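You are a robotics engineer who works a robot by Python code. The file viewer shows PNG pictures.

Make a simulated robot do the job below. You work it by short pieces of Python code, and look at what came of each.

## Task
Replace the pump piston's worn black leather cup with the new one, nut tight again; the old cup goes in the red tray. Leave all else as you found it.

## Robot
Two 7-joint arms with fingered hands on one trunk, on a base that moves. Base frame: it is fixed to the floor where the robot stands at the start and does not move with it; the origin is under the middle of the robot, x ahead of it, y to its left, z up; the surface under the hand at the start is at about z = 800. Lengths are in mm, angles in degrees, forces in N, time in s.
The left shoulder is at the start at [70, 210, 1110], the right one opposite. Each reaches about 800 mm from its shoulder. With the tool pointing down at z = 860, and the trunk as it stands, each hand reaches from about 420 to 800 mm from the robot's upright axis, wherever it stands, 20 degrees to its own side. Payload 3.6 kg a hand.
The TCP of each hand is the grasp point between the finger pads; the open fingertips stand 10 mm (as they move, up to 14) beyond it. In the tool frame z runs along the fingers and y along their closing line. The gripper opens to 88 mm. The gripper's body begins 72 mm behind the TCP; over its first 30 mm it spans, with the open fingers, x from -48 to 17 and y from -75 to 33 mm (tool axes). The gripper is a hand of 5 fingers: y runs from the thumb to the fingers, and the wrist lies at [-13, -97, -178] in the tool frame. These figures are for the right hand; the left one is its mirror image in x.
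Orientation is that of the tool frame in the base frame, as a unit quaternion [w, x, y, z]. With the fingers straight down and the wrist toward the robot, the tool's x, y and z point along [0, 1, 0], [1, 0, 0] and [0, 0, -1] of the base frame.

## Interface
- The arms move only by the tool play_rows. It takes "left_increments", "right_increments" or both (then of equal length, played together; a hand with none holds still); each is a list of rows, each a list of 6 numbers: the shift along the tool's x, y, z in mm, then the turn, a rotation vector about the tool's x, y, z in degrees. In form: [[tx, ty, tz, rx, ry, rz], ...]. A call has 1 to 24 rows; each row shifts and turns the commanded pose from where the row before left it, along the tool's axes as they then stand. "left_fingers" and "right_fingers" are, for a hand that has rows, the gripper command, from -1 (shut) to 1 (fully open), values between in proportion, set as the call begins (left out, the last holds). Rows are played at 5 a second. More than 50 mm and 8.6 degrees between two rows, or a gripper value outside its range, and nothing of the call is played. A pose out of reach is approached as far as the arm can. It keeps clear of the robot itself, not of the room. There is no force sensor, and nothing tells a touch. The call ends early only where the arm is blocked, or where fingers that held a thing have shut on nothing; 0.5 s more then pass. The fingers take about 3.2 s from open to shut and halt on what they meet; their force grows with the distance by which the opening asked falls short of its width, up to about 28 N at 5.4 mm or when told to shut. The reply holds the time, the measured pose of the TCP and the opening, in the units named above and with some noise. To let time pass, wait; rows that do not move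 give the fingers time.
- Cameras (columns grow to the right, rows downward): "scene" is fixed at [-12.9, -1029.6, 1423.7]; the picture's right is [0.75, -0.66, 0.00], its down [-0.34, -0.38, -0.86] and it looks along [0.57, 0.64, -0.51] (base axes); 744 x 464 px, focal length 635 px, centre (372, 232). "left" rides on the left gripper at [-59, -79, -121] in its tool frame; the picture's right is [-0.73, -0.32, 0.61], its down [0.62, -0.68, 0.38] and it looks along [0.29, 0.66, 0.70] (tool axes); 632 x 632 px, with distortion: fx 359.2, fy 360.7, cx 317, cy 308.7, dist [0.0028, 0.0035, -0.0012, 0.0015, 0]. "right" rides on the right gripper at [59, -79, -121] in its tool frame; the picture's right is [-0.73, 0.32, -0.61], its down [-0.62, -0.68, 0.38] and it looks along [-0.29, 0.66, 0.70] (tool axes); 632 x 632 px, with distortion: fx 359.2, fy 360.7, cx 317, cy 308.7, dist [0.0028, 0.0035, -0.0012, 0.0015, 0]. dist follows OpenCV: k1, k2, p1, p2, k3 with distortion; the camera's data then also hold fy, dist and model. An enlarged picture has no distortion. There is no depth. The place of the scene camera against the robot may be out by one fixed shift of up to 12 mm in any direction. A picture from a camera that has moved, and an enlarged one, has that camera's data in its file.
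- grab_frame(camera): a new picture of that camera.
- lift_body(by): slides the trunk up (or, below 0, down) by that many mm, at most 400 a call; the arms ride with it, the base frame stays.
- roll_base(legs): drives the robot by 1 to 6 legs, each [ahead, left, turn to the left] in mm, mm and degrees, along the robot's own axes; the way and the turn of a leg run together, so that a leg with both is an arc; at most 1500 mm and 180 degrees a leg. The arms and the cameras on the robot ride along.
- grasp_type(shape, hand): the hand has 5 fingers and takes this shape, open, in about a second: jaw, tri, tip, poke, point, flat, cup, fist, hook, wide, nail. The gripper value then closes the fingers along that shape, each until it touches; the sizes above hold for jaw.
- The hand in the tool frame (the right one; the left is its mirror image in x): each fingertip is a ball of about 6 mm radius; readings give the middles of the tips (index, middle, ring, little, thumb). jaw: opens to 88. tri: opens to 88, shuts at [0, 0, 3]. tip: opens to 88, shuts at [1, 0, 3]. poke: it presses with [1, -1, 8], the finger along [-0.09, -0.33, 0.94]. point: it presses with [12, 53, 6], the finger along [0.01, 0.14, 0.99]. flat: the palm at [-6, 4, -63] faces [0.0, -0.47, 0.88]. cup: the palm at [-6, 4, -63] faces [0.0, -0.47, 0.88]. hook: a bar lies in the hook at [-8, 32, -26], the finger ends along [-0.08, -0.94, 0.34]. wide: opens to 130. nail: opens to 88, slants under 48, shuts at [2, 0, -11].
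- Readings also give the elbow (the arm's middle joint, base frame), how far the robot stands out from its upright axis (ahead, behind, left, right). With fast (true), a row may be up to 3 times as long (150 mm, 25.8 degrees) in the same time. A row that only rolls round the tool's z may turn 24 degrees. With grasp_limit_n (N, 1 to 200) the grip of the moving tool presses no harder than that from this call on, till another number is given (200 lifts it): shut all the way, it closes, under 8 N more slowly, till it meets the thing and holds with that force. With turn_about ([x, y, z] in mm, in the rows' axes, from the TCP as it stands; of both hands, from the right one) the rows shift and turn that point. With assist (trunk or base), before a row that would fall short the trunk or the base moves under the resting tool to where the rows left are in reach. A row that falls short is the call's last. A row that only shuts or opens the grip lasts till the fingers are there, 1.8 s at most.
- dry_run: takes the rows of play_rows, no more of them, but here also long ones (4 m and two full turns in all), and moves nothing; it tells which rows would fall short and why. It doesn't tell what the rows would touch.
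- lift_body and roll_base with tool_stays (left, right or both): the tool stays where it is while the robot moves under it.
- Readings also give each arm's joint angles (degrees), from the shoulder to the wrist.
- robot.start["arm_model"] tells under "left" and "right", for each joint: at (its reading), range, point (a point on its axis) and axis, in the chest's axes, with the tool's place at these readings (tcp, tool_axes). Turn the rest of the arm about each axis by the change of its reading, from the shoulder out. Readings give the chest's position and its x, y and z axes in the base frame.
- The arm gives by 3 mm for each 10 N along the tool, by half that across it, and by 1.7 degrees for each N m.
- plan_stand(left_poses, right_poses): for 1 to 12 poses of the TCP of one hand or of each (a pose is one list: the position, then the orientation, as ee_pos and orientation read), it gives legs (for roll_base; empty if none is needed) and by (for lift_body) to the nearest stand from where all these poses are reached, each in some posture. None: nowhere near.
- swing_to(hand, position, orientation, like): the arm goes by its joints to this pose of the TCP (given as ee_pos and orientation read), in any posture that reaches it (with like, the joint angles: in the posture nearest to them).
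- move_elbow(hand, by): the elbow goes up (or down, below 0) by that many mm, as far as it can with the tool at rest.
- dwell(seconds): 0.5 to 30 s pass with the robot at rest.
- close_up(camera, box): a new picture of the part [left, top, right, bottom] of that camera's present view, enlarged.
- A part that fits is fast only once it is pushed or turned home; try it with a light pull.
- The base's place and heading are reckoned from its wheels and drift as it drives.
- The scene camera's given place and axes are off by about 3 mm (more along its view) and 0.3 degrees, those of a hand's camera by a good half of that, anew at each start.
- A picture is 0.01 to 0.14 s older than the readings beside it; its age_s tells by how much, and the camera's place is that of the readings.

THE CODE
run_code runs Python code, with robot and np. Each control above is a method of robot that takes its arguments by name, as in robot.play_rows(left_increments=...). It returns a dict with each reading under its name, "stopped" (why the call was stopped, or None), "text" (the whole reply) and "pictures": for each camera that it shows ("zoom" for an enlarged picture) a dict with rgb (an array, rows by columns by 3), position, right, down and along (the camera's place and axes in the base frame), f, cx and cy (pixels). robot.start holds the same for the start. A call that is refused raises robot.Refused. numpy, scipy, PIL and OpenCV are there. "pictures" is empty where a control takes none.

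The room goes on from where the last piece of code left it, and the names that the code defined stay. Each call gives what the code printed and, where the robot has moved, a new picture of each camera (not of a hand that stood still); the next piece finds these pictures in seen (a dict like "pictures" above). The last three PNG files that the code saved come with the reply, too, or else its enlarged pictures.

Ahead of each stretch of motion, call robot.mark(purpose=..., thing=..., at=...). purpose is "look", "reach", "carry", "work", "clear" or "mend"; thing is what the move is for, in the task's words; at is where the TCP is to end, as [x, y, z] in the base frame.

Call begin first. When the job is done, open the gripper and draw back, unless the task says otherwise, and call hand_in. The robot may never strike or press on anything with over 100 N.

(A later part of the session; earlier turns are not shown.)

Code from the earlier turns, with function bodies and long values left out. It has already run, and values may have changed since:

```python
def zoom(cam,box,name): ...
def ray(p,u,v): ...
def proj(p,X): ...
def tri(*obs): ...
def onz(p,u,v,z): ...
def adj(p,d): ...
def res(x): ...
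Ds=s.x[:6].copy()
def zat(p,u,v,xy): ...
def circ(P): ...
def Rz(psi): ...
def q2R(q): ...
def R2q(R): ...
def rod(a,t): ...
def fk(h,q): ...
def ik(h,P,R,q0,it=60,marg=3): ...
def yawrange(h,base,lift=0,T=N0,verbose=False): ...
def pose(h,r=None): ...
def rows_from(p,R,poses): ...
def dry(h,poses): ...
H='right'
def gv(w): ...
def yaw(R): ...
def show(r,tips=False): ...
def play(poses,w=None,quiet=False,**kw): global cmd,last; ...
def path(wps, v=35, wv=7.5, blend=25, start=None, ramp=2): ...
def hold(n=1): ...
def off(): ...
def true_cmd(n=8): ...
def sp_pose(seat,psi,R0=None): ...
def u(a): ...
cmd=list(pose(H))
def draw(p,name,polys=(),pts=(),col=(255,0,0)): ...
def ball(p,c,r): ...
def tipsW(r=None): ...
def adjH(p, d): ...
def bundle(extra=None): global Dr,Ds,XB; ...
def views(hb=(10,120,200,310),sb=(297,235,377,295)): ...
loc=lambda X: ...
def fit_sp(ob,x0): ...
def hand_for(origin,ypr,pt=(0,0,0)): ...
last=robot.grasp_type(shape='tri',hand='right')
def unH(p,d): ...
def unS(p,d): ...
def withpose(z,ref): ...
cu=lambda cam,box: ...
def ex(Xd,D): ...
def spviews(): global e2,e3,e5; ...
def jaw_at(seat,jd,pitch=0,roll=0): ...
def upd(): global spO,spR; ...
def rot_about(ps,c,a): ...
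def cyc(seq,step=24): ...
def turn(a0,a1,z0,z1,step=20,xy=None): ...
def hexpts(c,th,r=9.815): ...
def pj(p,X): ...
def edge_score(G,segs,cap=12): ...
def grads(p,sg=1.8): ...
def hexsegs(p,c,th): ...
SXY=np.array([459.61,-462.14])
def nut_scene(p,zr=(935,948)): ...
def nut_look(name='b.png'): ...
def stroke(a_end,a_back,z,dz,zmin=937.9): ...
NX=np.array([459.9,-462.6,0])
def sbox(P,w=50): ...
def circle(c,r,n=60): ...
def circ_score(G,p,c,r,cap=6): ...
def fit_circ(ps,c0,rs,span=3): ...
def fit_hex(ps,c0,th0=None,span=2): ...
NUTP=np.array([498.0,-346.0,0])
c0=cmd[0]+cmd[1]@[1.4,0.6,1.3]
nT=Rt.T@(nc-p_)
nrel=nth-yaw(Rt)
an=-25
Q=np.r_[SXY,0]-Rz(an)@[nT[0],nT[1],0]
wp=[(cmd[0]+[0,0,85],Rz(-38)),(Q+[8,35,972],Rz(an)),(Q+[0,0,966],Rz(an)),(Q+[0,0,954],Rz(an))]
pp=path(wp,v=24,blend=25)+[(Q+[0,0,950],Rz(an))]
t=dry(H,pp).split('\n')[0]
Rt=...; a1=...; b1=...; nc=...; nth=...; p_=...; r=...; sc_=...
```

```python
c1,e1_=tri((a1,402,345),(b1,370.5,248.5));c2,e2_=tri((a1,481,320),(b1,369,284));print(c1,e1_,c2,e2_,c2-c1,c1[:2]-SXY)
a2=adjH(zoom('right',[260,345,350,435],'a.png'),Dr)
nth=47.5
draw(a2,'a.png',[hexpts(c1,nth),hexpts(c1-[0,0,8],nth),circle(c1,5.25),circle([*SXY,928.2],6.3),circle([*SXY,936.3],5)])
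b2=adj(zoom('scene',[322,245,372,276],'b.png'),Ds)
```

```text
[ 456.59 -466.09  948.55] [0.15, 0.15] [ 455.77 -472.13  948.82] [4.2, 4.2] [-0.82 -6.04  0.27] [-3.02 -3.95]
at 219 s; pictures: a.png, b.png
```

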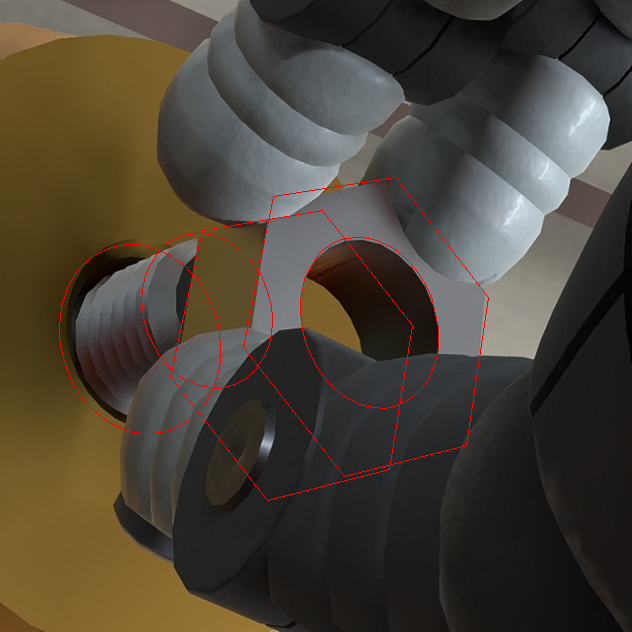

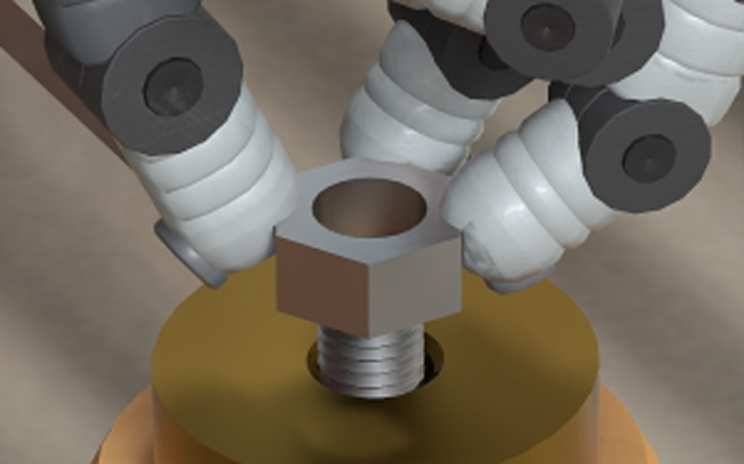

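```python
p_,Rt=pose(H);nT=Rt.T@(c1-p_);print(nT)
r=play([(cmd[0]+np.array([2.8,3.6,-0.8])*t,cmd[1]) for t in(0.5,1)])
a2=adjH(zoom('right',[260,345,350,435],'a.png'),Dr)
b2=adj(zoom('scene',[322,245,372,276],'b.png'),Ds)
p_,Rt=pose(H);c1=p_+Rt@nT;print(c1,c1[:2]-SXY)
draw(a2,'a.png',[hexpts(c1,nth),circle(c1,5.25),circle([*SXY,928.2],6.3),circle([*SXY,936.3],5)])
draw(b2,'b.png',[hexpts(c1,nth),circle(c1,5.25),circle([*SXY,928.2],5)])
```

```text
[-4.09 -0.96  0.84]
t 219.6 stop None pos [ 463.1 -458.2  950.3] yaw -25.16 tilt [-0.18  0.29] w 9.1 | err [ 1.28 -0.41  1.1 ] chestz 1109.7
[ 460.49 -461.49  949.45] [0.88 0.65]
at 220 s; pictures: scene, right, a.png, b.png
```

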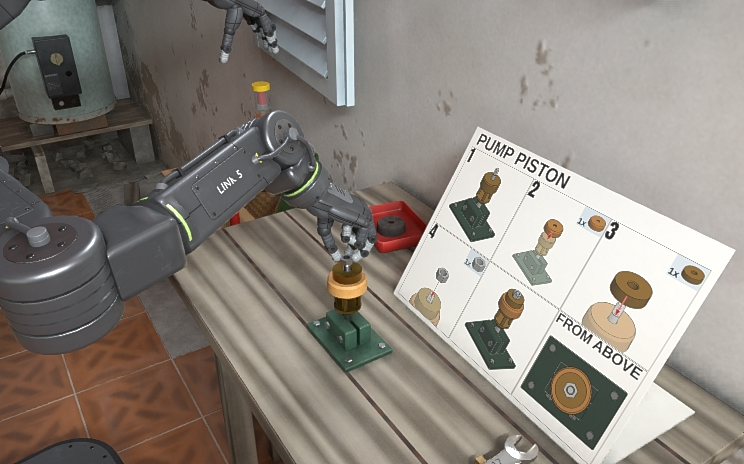

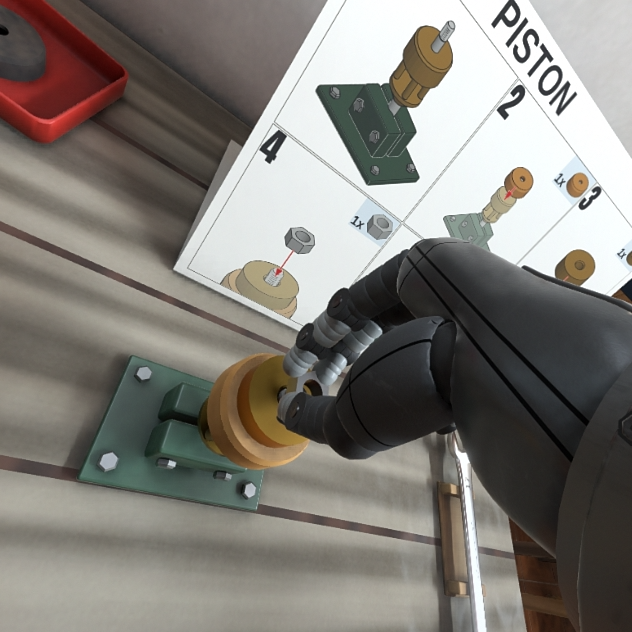

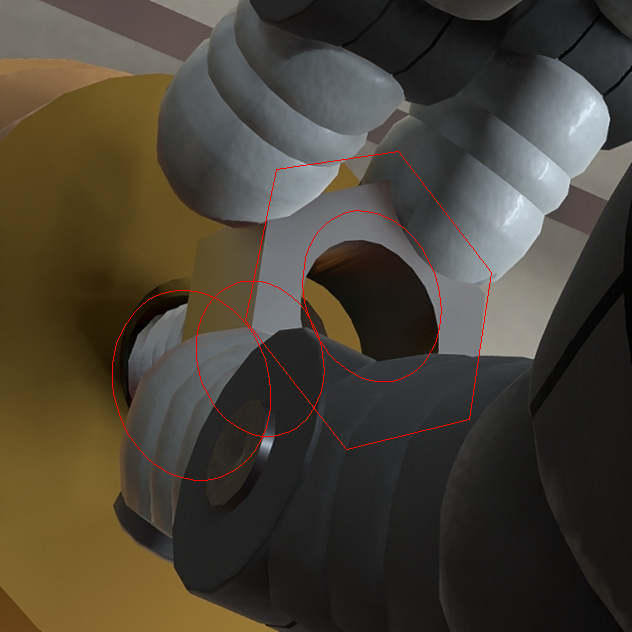

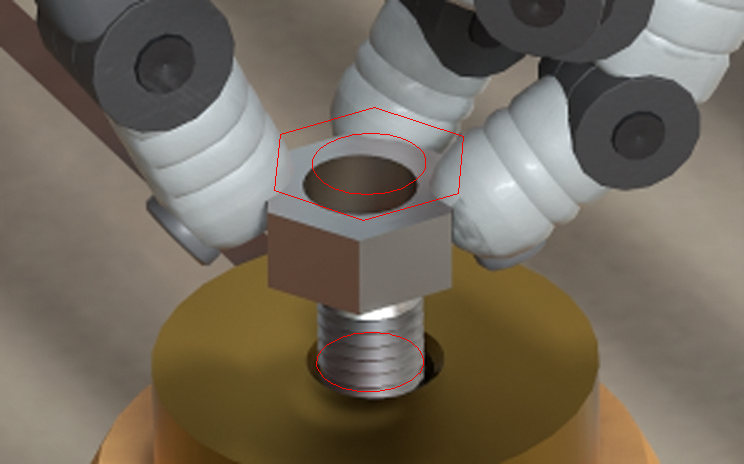

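```python
c1,e1_=tri((a2,369,325),(b2,360.5,184));print(c1,e1_,c1[:2]-SXY)
d=np.r_[SXY+[0.0,-0.3]-c1[:2],0];print(d)
assert np.linalg.norm(d)<2.2
c0=cmd[0]+d;dz=c1[2]-942.35+0.9
r=play([(c0-[0,0,dz*t],cmd[1]) for t in(0.05,0.2,0.4,0.6,0.8,1.0)]);show(r,True)
a2=adjH(zoom('right',[260,345,350,435],'a.png'),Dr)
b2=adj(zoom('scene',[322,245,372,276],'b.png'),Ds)
draw(b2,'b.png',[hexpts([*SXY,942.35],nth)])
```

```text
[ 459.   -462.06  948.18] [0.04, 0.04] [-0.61  0.08]
[ 0.61 -0.38  0.  ]
t 221.2 stop None pos [ 462.7 -457.5  942.8] yaw -25.16 tilt [-0.12  0.19] w 9.1 | err [0.27 0.66 0.33] chestz 1109.7
t 221.2 stop None pos [ 462.7 -457.5  942.8] yaw -25.16 tilt [-0.12  0.19] w 9.1 | err [0.27 0.66 0.33] chestz 1109.7
[[7.1, 4.3, 3.3], [-8.9, 10.8, 3.0], [-21.2, -3.0, -55.5], [-30.8, -3.7, -59.0], [-0.6, -12.6, 1.9]] [122.9, 92.0, -119.5, 115.8, 61.5, -69.8, 53.6] [86.4, -518.1, 1105.6]
at 221 s; pictures: scene, right, a.png, b.png
```

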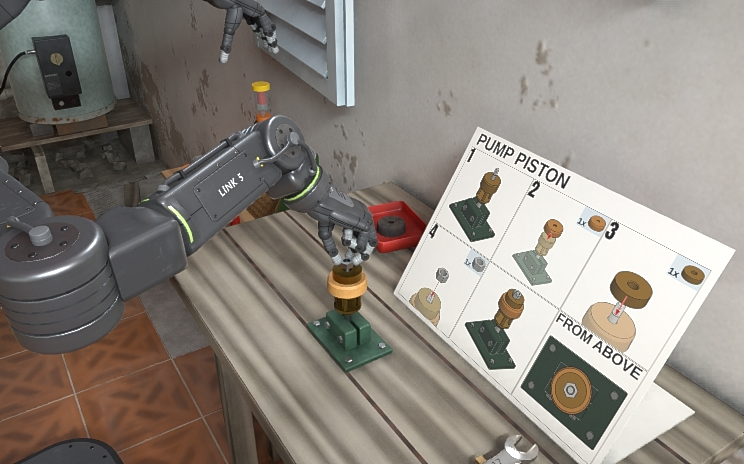

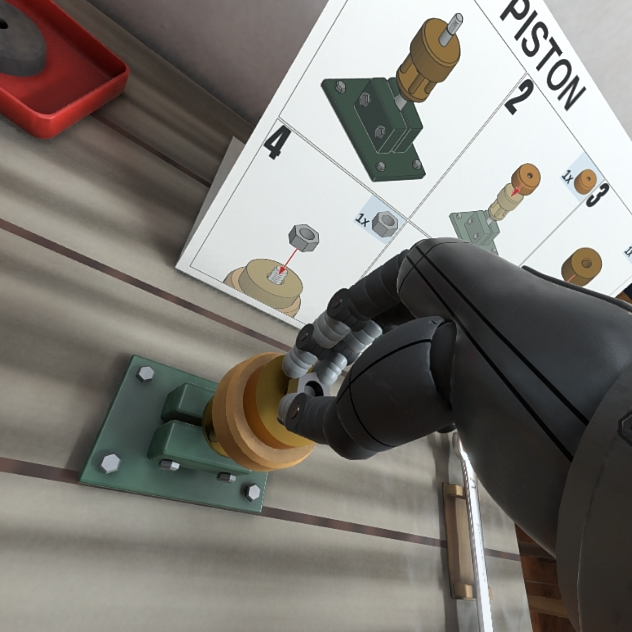

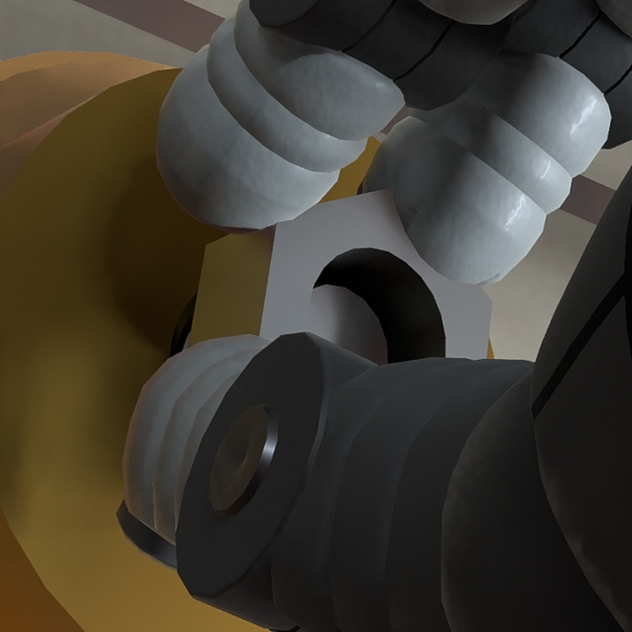

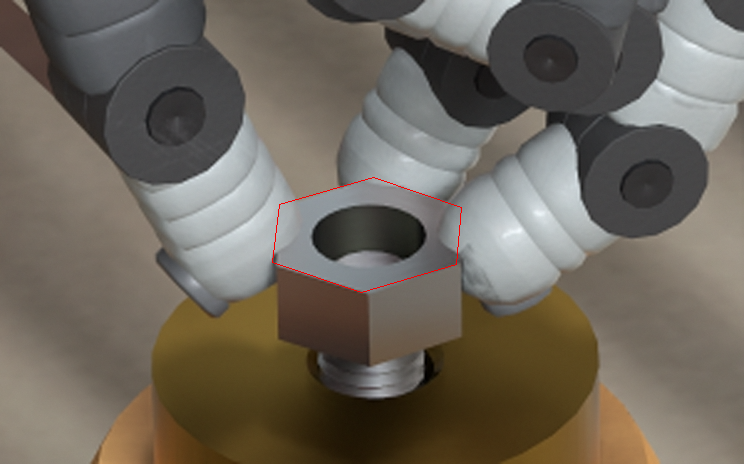

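```python
tc=true_cmd();print(tc-cmd[0]);cmd[0]=tc
C=np.array([459.8,-462.3,0]);st=[cmd[0].copy(),cmd[1].copy()]
print([l for l in last['text'].split('\n') if 'allow' in l])
pp=[rot_about(st,C,-a) for a in np.arange(8,73,8)]
print(dry(H,pp).split('\n')[0][:250])
for seq in([-25,-97,33,-97],[-25,-60,33,-97,33],[-25,-50,80,-50,80],[-25,-60,70,-60,70],[-25,-40,33,-97,33],[-25,-40,85,-40,85]):
    A=cyc(seq,21)[:24]
    print(seq,dry(H,[(NX+[0,0,942],Rz(a)) for a in A]).split('\n')[0][:160])
```

```text
[-0.15  0.41 -0.07]
["right joints allow a turn about the tool's z of: [20.0, -100.0]"]
every row is in reach
[-25, -97, 33, -97] every row is in reach
[-25, -60, 33, -97, 33] every row is in reach
[-25, -50, 80, -50, 80] every row is in reach
[-25, -60, 70, -60, 70] right hand would fall short: row 16 (row 16: joint 3, 6 at its end (1 is at the shoulder); short by 1.0 mm and 9.0 degrees; another posture of the arm reaches t
[-25, -40, 33, -97, 33] every row is in reach
[-25, -40, 85, -40, 85] every row is in reach
at 221 s; pictures: scene
```

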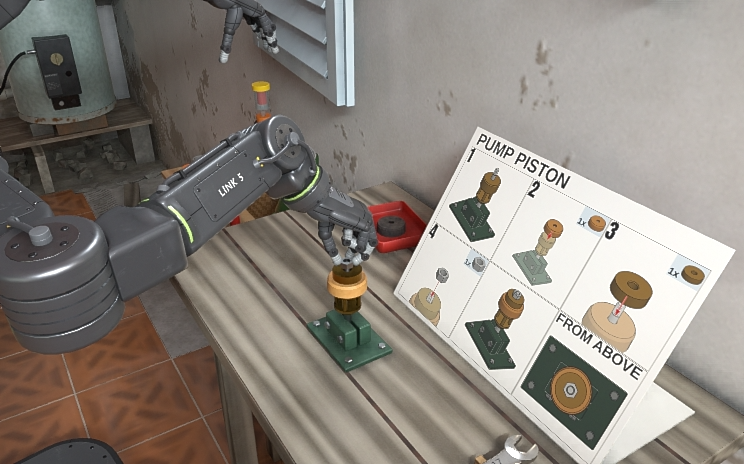

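```python
robot.mark(purpose='work',thing='screw the nut on',at=[460,-462,938])
A=[3,7,12,18,25,33,41,49,57,65,71]
pp=[(rot_about(st,C,-a)[0]-[0,0,0.3+a/360*1.5],rot_about(st,C,-a)[1]) for a in A]
t=dry(H,pp).split('\n')[0];print(t)
if t.startswith('every'):
    r=play(pp);show(r,True)
    a2=adjH(zoom('right',[240,300,390,450],'a.png'),Dr)
    z,th=nut_look()
```

```text
every row is in reach
t 226.7 stop None pos [ 488.6 -460.   932.8] yaw -88.82 tilt [3.94 7.23] w 1.4 | err [23.69  3.16 -9.  ] chestz 1111.3
t 226.7 stop None pos [ 488.6 -460.   932.8] yaw -88.82 tilt [3.94 7.23] w 1.4 | err [23.69  3.16 -9.  ] chestz 1111.3
[[5.7, 2.8, 3.0], [-7.1, 1.1, -0.4], [-21.2, -4.6, -53.1], [-30.8, -5.8, -58.0], [1.1, -7.4, 2.1]] [135.4, 62.9, -147.8, 100.0, 77.9, -82.5, 121.5] [196.0, -474.5, 1204.7]
nut top 942.20 corner 35.4 score 0.69 dx -0.02
at 227 s; pictures: scene, right, a.png, b.png
```

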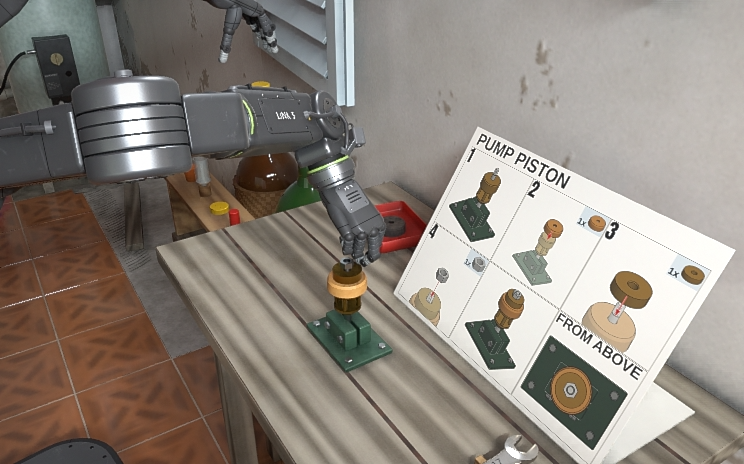

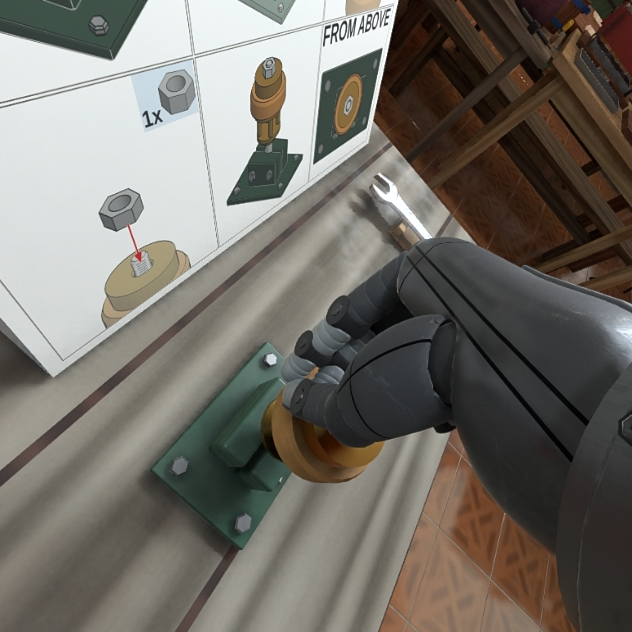

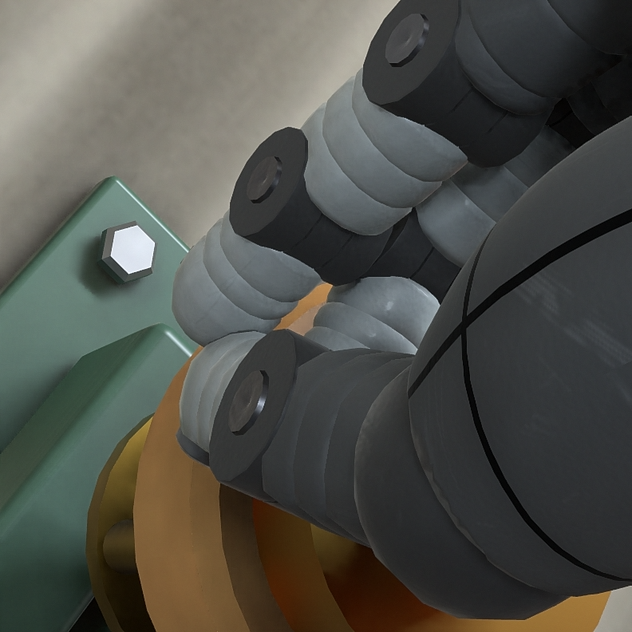

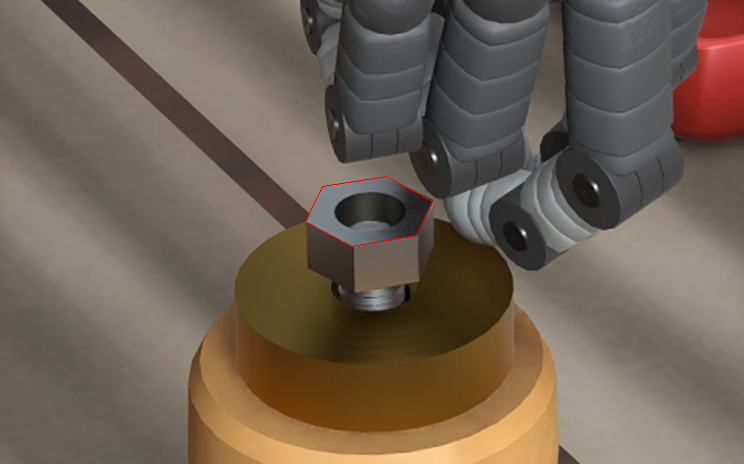

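```python
print(last['text'][last['text'].index('right_ee_pos'):])
print(robot.dry_run(right_increments=[[0,0,0,0,0,0]])['text'])
print(cmd[0],yaw(cmd[1]),tipsW())
```

```text
right_ee_pos: [488.6, -460.0, 932.8]
right_orientation: [-0.063, 0.997, 0.008, 0.035]
right_width: 1.4
right_shape: tri
right_fingertips: [[5.7, 2.8, 3.0], [-7.1, 1.1, -0.4], [-21.2, -4.6, -53.1], [-30.8, -5.8, -58.0], [1.1, -7.4, 2.1]]
right_joint angles: [135.4, 62.9, -147.8, 100.0, 77.9, -82.5, 121.5]
right_elbow: [196.0, -474.5, 1204.7]
right joints allow a turn about the tool's z of: [30.0, -80.0]
trunk travel left (down, up): [-645.0, 295.0]
robot x, y, heading: [-1.3, -0.5, 0.0]
stands out: [626.0, 267.0, 267.0, 552.0]
chest position: [1.6, -1.2, 1111.3]
chest axes: [[1.0, 0.0, -0.0015], [0.0, 1.0, 0.0012], [0.0015, -0.0012, 1.0]]
every row is in reach
right fingertips at the last pose, as now bent (base frame): [[470.0, -467.0, 939.0], [457.0, -463.0, 943.0], [444.0, -457.0, 995.0], [434.0, -455.0, 1000.0], [466.0, -456.0, 940.0]]
[ 464.91 -463.16  941.8 ] -96.00000000000001 [[ 494.55 -462.33  929.88]
 [ 481.51 -461.22  932.56]
 [ 463.71 -462.39  984.42]
 [ 453.77 -461.93  988.74]
 [ 489.69 -452.38  931.73]]
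at 227 s; pictures: scene
```

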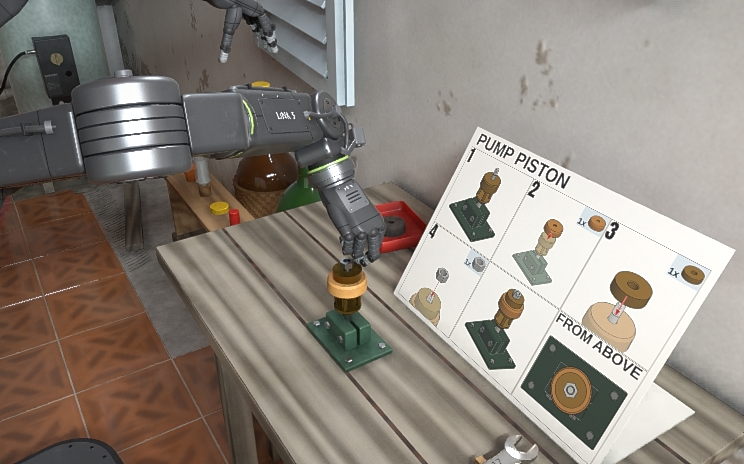

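```python
robot.mark(purpose='mend',thing='hand clear of the nut',at=[460,-462,975])
p0=cmd[0].copy()
pp=[(p0+[6,0,10],Rz(-96)),(p0+[10,0,24],Rz(-96)),(p0+[12,0,36],Rz(-94))]
pp+=path([(NX+[0,0,978],Rz(20))],start=pp[-1],wv=8.4,ramp=1)
print(len(pp),dry(H,pp).split('\n')[0])
r=play(pp,w=28);show(r,True)
z,th=nut_look()
```

```text
18 every row is in reach
t 231.6 stop None pos [ 459.2 -463.7  978.4] yaw 20.20 tilt [0.04 0.25] w 28.0 | err [-0.7 -1.1  0.4] chestz 1109.0
t 231.6 stop None pos [ 459.2 -463.7  978.4] yaw 20.20 tilt [0.04 0.25] w 28.0 | err [-0.7 -1.1  0.4] chestz 1109.0
[[7.2, 20.0, 2.9], [-6.3, 19.9, 2.9], [-21.0, -6.0, -46.7], [-30.8, -7.3, -51.6], [-0.5, -20.2, 2.3]] [18.9, 102.6, -21.2, 101.2, 112.3, -50.0, -18.1] [76.4, -513.4, 1170.2]
nut top 942.21 corner 36.1 score 0.65 dx 0.01
at 232 s; pictures: scene, right, b.png
```

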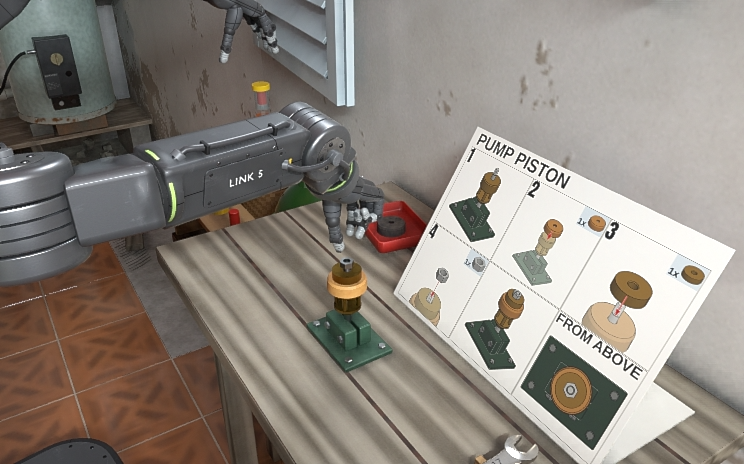

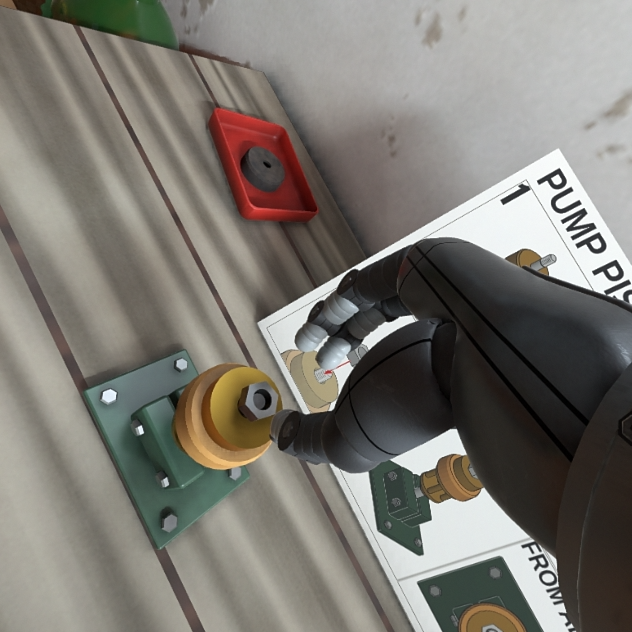

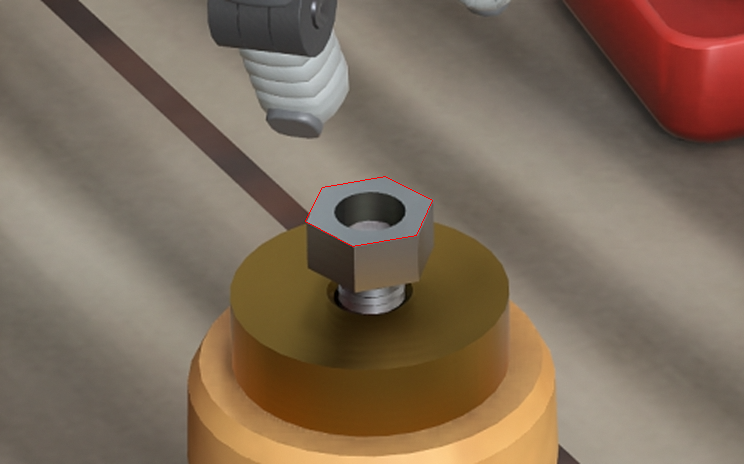

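```python
tc=true_cmd();print(tc-cmd[0]);cmd[0]=tc
NX=np.array([459.9,-462.4,0])
robot.mark(purpose='reach',thing='nut',at=[460,-462,942])
r=play(path([(NX+[0,0,942.3],Rz(9))],v=12))
robot.mark(purpose='work',thing='screw the nut on',at=[460,-462,938])
def cw(z,a_end=-97,zmin=937.9,step=20,**kw):
    a=yaw(cmd[1]);z0=cmd[0][2];z1=max(zmin,z-0.5-0.3)
    r=play(hold(1)+turn(a,a_end,z0,z1,step=step),w=0,quiet=True,**kw)
    print('t',r['t'],'w',r['right_width'],'err',off(),r['right_joint angles'])
    assert np.linalg.norm(off())<6
    return nut_look()
def back(z,a_back=33,zmin=937.9):
    r=play(hold(1)+turn(yaw(cmd[1]),a_back,cmd[0][2],max(zmin,z+0.1),step=23),w=27,quiet=True)
    assert np.linalg.norm(off())<6 and r['right_joint angles'][0]<45,r['right_joint angles']
    return r
z,th=cw(z,step=16,grasp_limit_n=9)
a2=adjH(zoom('right',[240,300,390,450],'c.png'),Dr)
r=back(z);show(r,True)
z,th=cw(z)
a2=adjH(zoom('right',[240,300,390,450],'a.png'),Dr)
```

```text
[ 0.07 -0.13  0.39]
t 233.3 stop None pos [ 457.6 -462.1  942.4] yaw 9.24 tilt [0.14 0.34] w 28.0 | err [-2.3  0.3  0.1] chestz 1109.0
t 236.4 w 13.5 err [-0.3   0.1   0.29] [-33.4, 134.7, 9.2, 103.9, 91.1, -76.1, 131.6]
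nut top 941.96 corner 51.0 score 0.40 dx -0.02
t 239.4 stop None pos [ 460.1 -462.2  941.8] yaw 33.38 tilt [0.12 0.46] w 27.8 | err [ 0.2   0.2  -0.26] chestz 1110.6
[[8.0, 18.4, 3.5], [-8.0, 19.4, 3.2], [-20.9, -6.4, -46.9], [-30.9, -7.4, -51.7], [0.2, -19.2, 1.6]] [16.1, 95.8, -19.4, 95.9, 116.7, -54.7, -37.0] [90.5, -518.7, 1135.7]
t 242.5 w 8.7 err [-1.3  -0.1  -0.36] [-33.0, 136.2, 7.5, 103.9, 92.3, -74.3, 131.5]
nut top 941.32 corner 39.3 score 0.36 dx -0.03
at 243 s; pictures: scene, right, c.png, b.png, a.png
```

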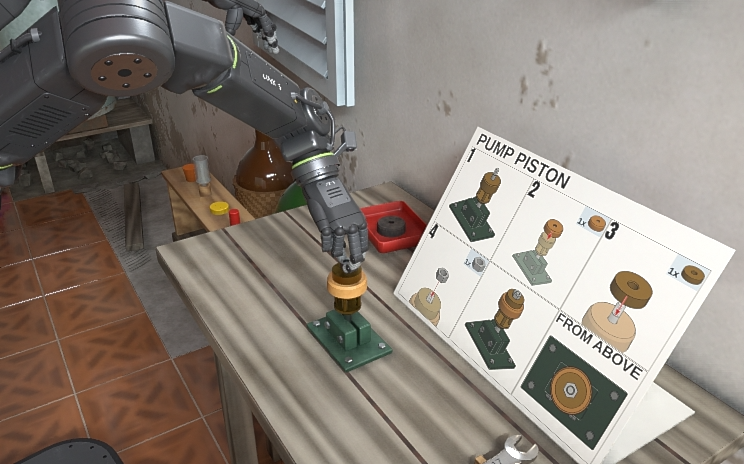

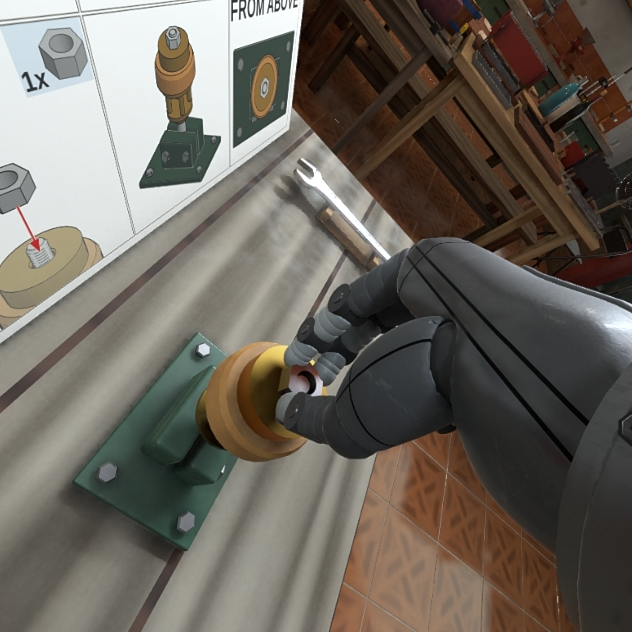

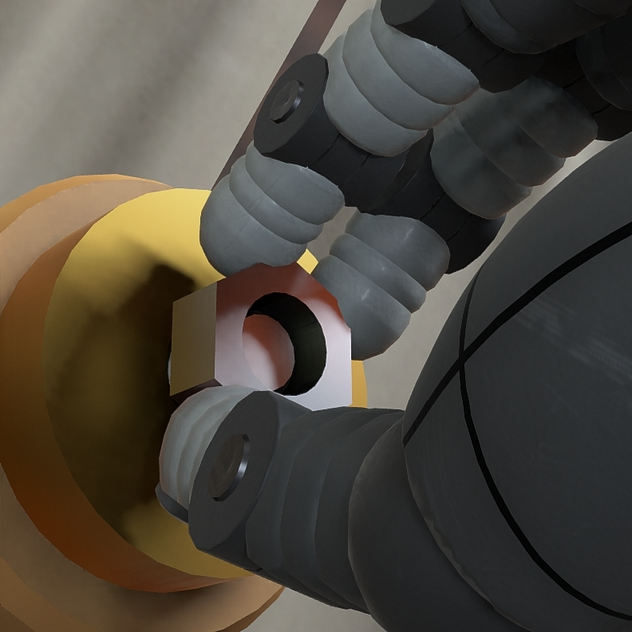

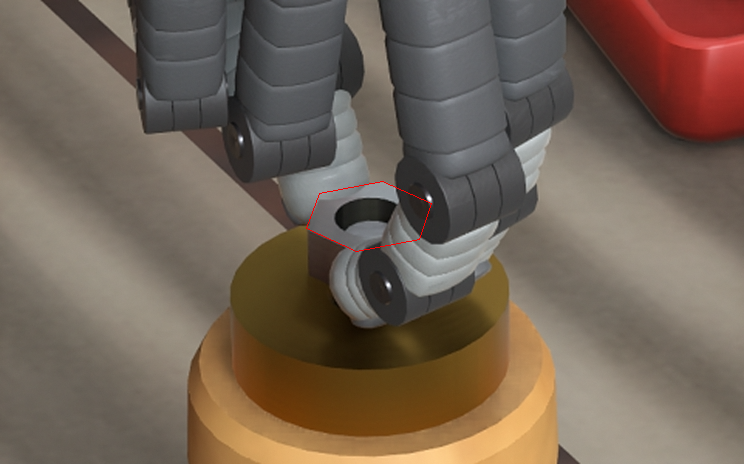

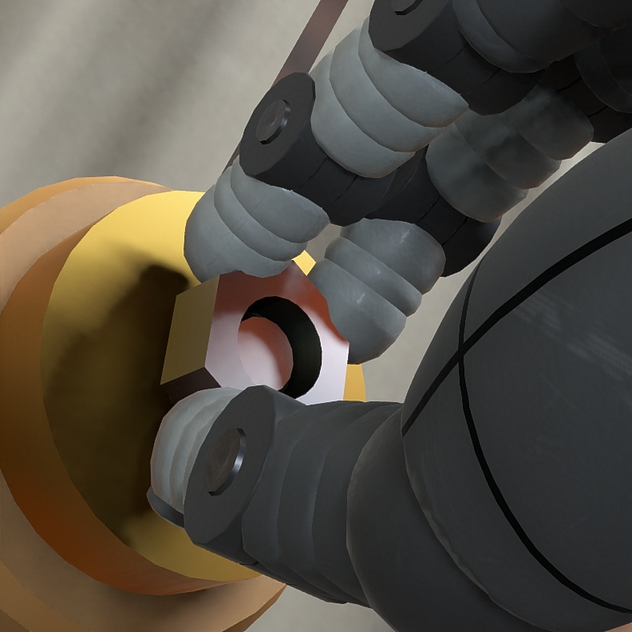

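```python
zs=[941.96,z]
for i in range(9):
    back(z)
    z,th=cw(z);zs.append(z)
    if zs[-3]-z<0.55 or zs[-2]-z>1.0 or z<937.25:break
a2=adjH(zoom('right',[240,300,390,450],'a.png'),Dr)
```

```text
t 248.8 w 10.0 err [-1.8   0.8   0.38] [-33.1, 135.6, 7.9, 104.0, 91.7, -74.5, 131.4]
nut top 940.81 corner 34.8 score 0.38 dx -0.02
t 255.3 w 11.4 err [ 0.4  -1.1   0.19] [-33.3, 135.9, 8.0, 103.8, 91.8, -74.8, 131.5]
nut top 940.33 corner 34.9 score 0.40 dx -0.13
t 262.1 w 10.9 err [-1.2   1.1  -0.23] [-33.5, 135.2, 8.6, 104.0, 91.3, -75.4, 132.1]
nut top 939.79 corner 37.1 score 0.37 dx -0.06
t 268.4 w 10.0 err [-0.9  -1.9   0.31] [-33.4, 134.4, 8.9, 104.0, 90.7, -75.7, 131.7]
nut top 939.27 corner 35.9 score 0.35 dx 0.03
t 274.6 w 10.6 err [-1.    0.1   0.73] [-33.5, 135.8, 7.9, 103.8, 91.9, -74.5, 131.6]
nut top 938.81 corner 36.8 score 0.36 dx 0.04
t 281.2 w 10.7 err [-0.9   0.6  -0.31] [-33.5, 135.1, 8.5, 104.0, 91.2, -75.3, 132.1]
nut top 938.26 corner 37.6 score 0.33 dx 0.01
t 287.5 w 11.7 err [-1.5 -0.3  1.1] [-33.3, 135.9, 7.7, 104.0, 91.9, -74.4, 131.5]
nut top 937.76 corner 35.5 score 0.33 dx 0.03
t 294.1 w 11.3 err [-1.2 -0.6  0.8] [-33.7, 135.4, 8.4, 103.9, 91.3, -75.0, 131.6]
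nut top 937.30 corner 37.4 score 0.34 dx 0.02
t 300.4 w 12.3 err [-1.7 -0.5 -0.3] [-33.6, 134.6, 8.8, 104.0, 90.8, -75.4, 131.7]
nut top 936.78 corner 38.4 score 0.36 dx -0.08
at 300 s; pictures: scene, right, b.png, a.png
```

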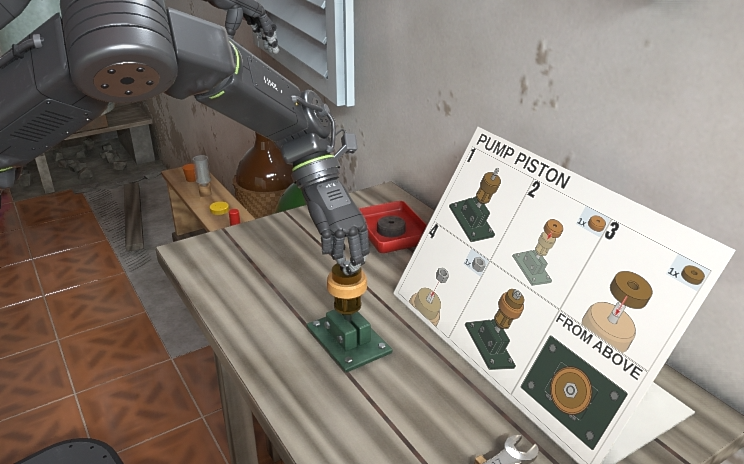

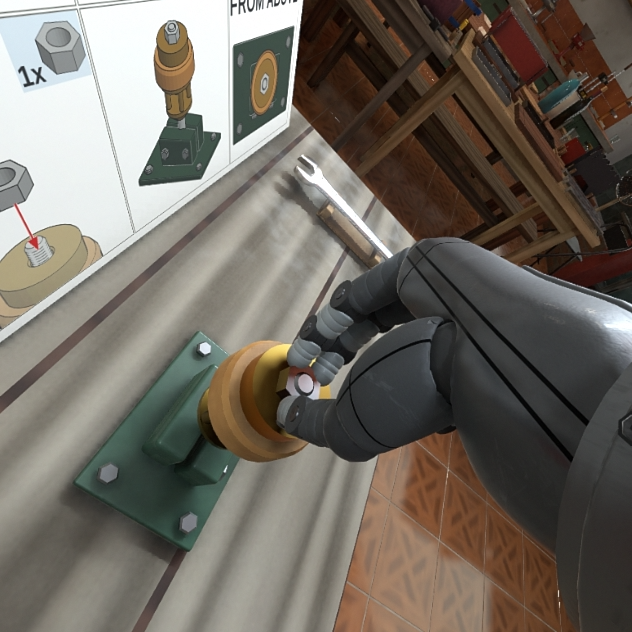

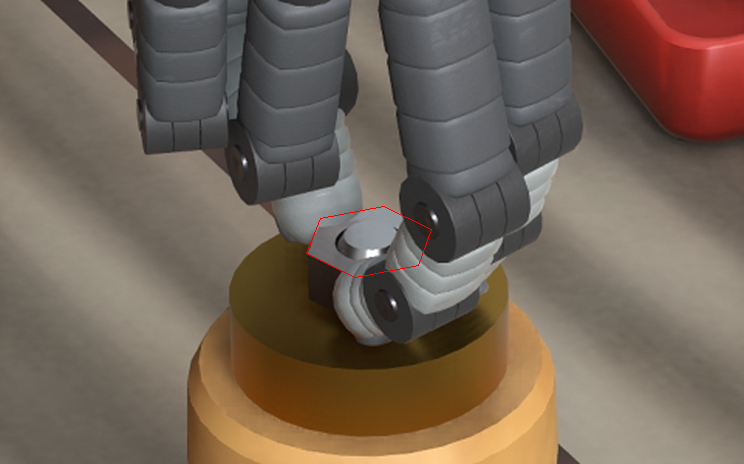

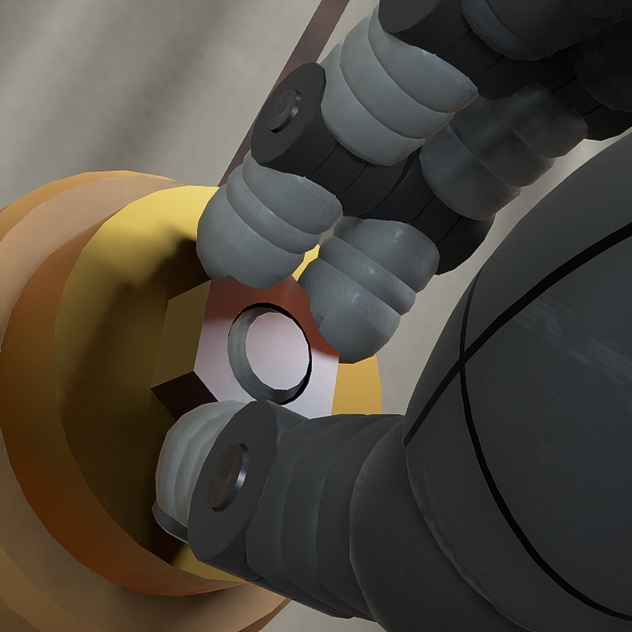

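```python
back(z,25)
z,th=cw(z,a_end=-75,step=14)
a2=adjH(zoom('right',[240,300,390,450],'a.png'),Dr)
```

```text
t 307.7 w 10.4 err [-0.8 -0.3  1.2] [-26.3, 128.4, 5.1, 111.7, 77.1, -68.4, 118.5]
nut top 936.38 corner 6.8 score 0.48 dx 0.11
at 308 s; pictures: scene, right, b.png, a.png
```

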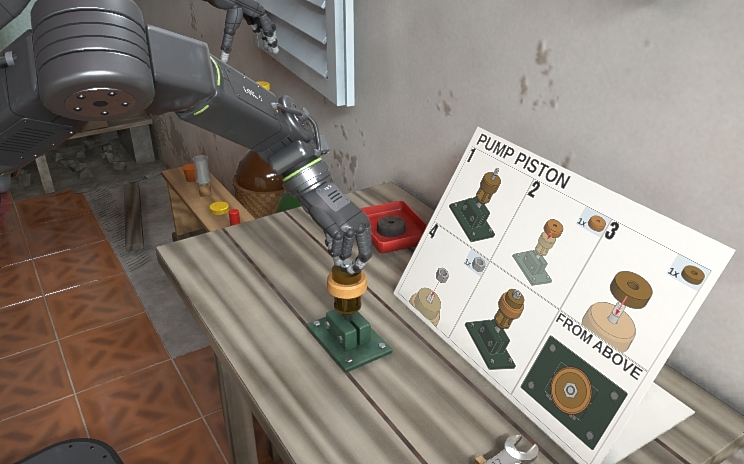

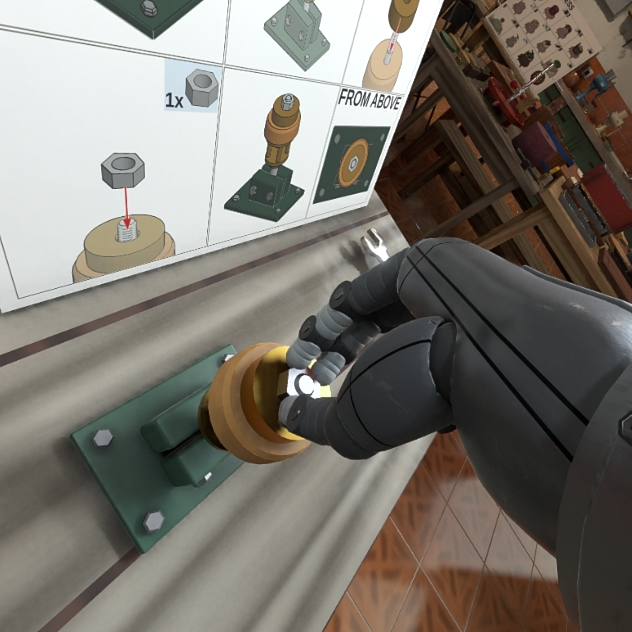

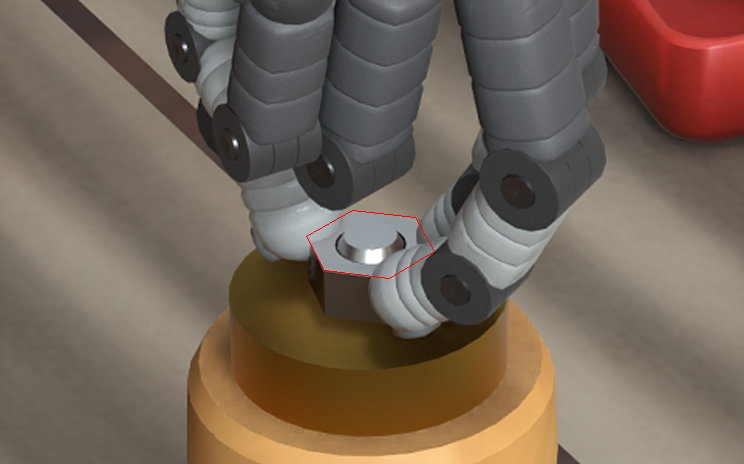

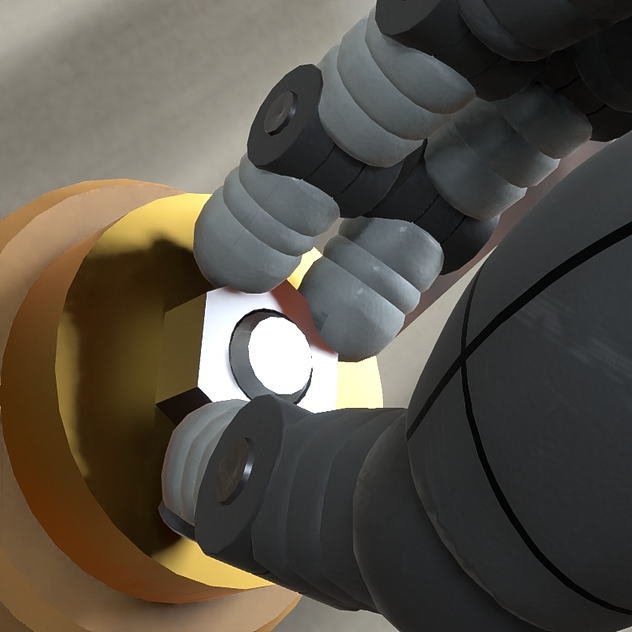

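```python
r=play(turn(-75,-99,cmd[0][2],cmd[0][2],step=7))
z,th=nut_look()
a2=adjH(zoom('right',[240,300,390,450],'a.png'),Dr)
```

```text
t 309.1 stop None pos [ 459.1 -462.7  939.1] yaw -98.83 tilt [-0.08  0.47] w 12.8 | err [-0.8 -0.3  1.2] chestz 1109.5
nut top 936.28 corner 45.2 score 0.37 dx -0.05
at 309 s; pictures: scene, right, b.png, a.png
```

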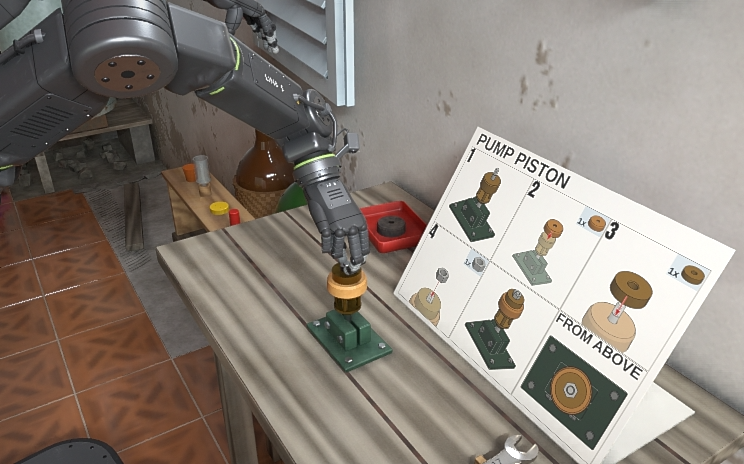

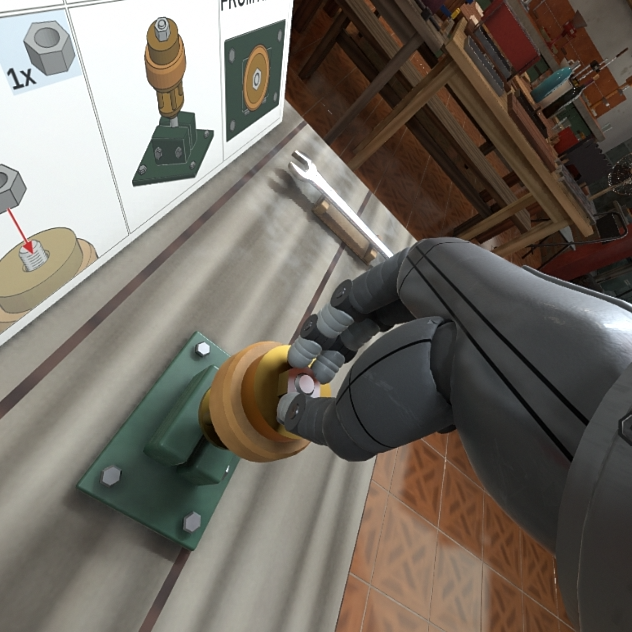

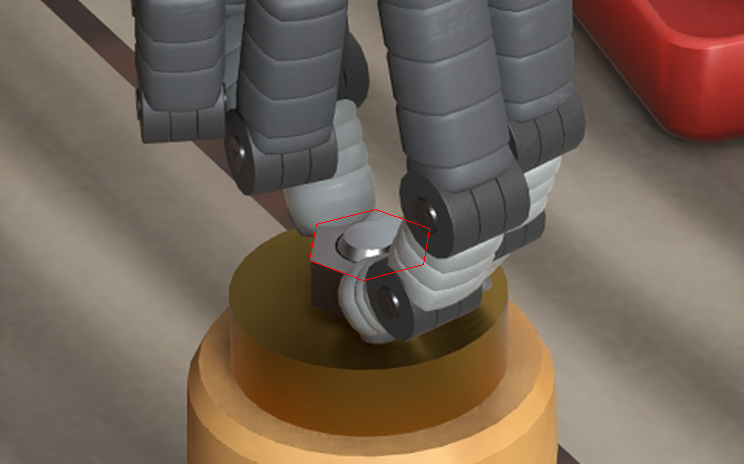

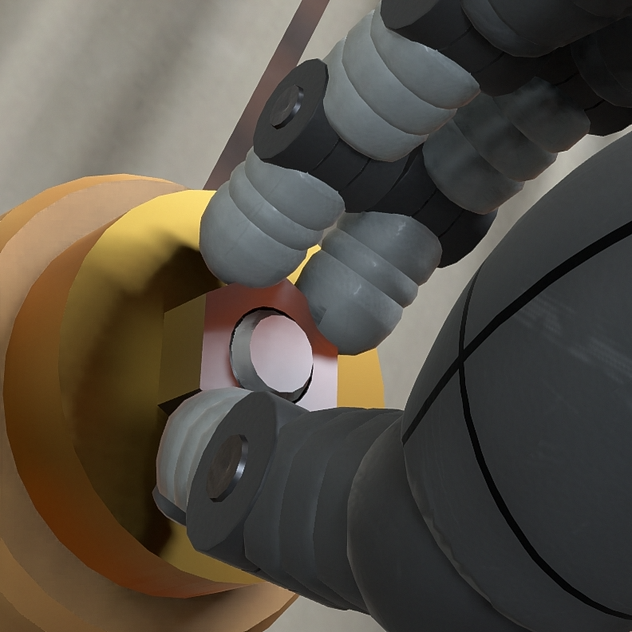

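```python
robot.mark(purpose='clear',thing='nut',at=[460,-462,975])
r=play(hold(1),w=32)
z,th=nut_look('c.png')
tc=true_cmd();print(tc-cmd[0]);cmd[0]=tc
GS=np.array([384.8,-753.8,823.6])
wp=[(NX+[0,0,982],Rz(-97)),(GS+[8,40,975],Rz(-97)),(GS+[0,0,12],Rz(-99.6))]
pp=path(wp,v=34,blend=35)
t=dry(H,pp).split('\n')[0];print(len(pp),t)
if t.startswith('every'):
    robot.mark(purpose='reach',thing='spanner',at=[float(x) for x in GS])
    r=play(pp);show(r,True)
    e3=adjH(zoom('right',[50,150,250,350],'a.png'),Dr)
    e5=adjH(zoom('right',[390,450,490,550],'b.png'),Dr)
```

```text
t 310.9 stop None pos [ 458.8 -462.5  939. ] yaw -98.95 tilt [-0.09  0.35] w 31.8 | err [-1.1 -0.1  1.1] chestz 1109.5
nut top 936.30 corner 41.9 score 0.58 dx -0.10
[-0.23  0.12  0.74]
Traceback (most recent call last):
  File "code97", line 9, in <module>
    t=dry(H,pp).split('\n')[0];print(len(pp),t)
      ~~~^^^^^^
  File "code10", line 11, in dry
    r=robot.dry_run(**{h+'_increments':rows_from(*pose(h),poses)});return r['text']
Refused: the rows must be a list of 1 to 24 entries
at 311 s; pictures: scene, right, c.png
```

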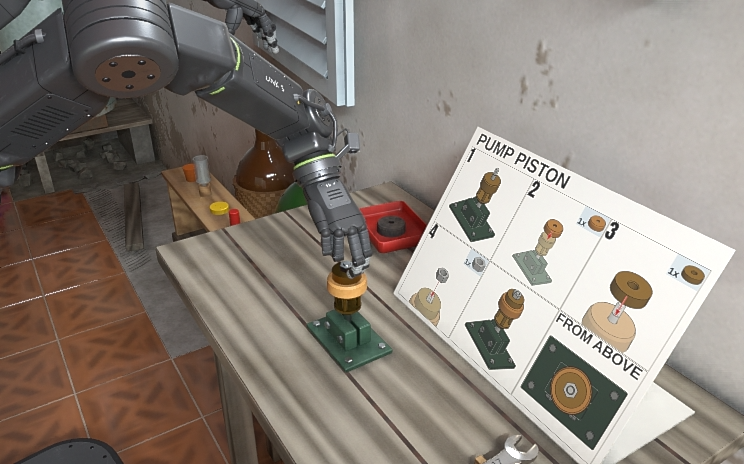

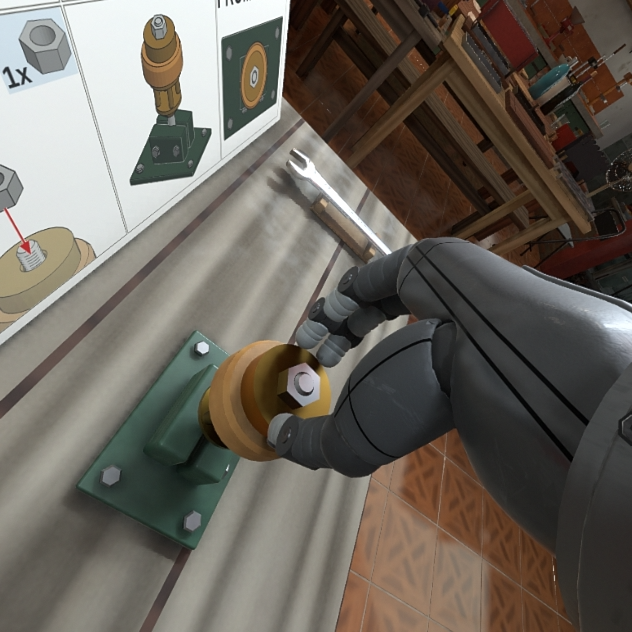

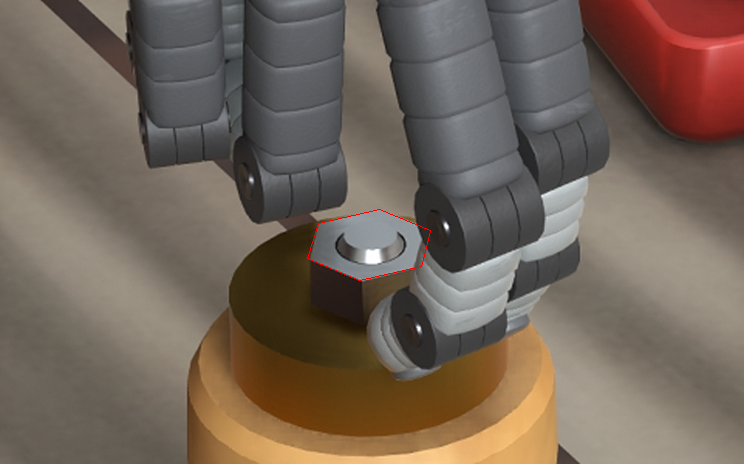

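```python
wp=[(NX+[0,0,982],Rz(-97)),(np.array([395,-720,945.]),Rz(-97)),(GS+[0,0,40],Rz(-99.6)),(GS+[0,0,12],Rz(-99.6))]
pp=path(wp,v=34,blend=30)
t=dry(H,pp).split('\n')[0];print(len(pp),t)
if t.startswith('every'):
    robot.mark(purpose='reach',thing='spanner',at=[float(x) for x in GS])
    r=play(pp);show(r,True)
    e3=adjH(zoom('right',[50,150,250,350],'a.png'),Dr)
    e5=adjH(zoom('right',[390,450,490,550],'b.png'),Dr)
```

```text
15 every row is in reach
t 315.3 stop None pos [ 385.5 -754.1  834.7] yaw -99.52 tilt [ 0.11 -0.01] w 31.6 | err [ 0.7 -0.3 -0.9] chestz 1109.3
t 315.3 stop None pos [ 385.5 -754.1  834.7] yaw -99.52 tilt [ 0.11 -0.01] w 31.6 | err [ 0.7 -0.3 -0.9] chestz 1109.3
[[6.6, 21.2, 2.8], [-7.2, 21.4, 3.8], [-21.7, -6.6, -47.1], [-31.1, -7.2, -51.7], [0.7, -22.7, 1.7]] [-55.3, 112.8, 3.9, 57.3, 90.7, -49.7, 93.4] [183.7, -490.0, 1155.5]
at 315 s; pictures: scene, right, a.png, b.png
```

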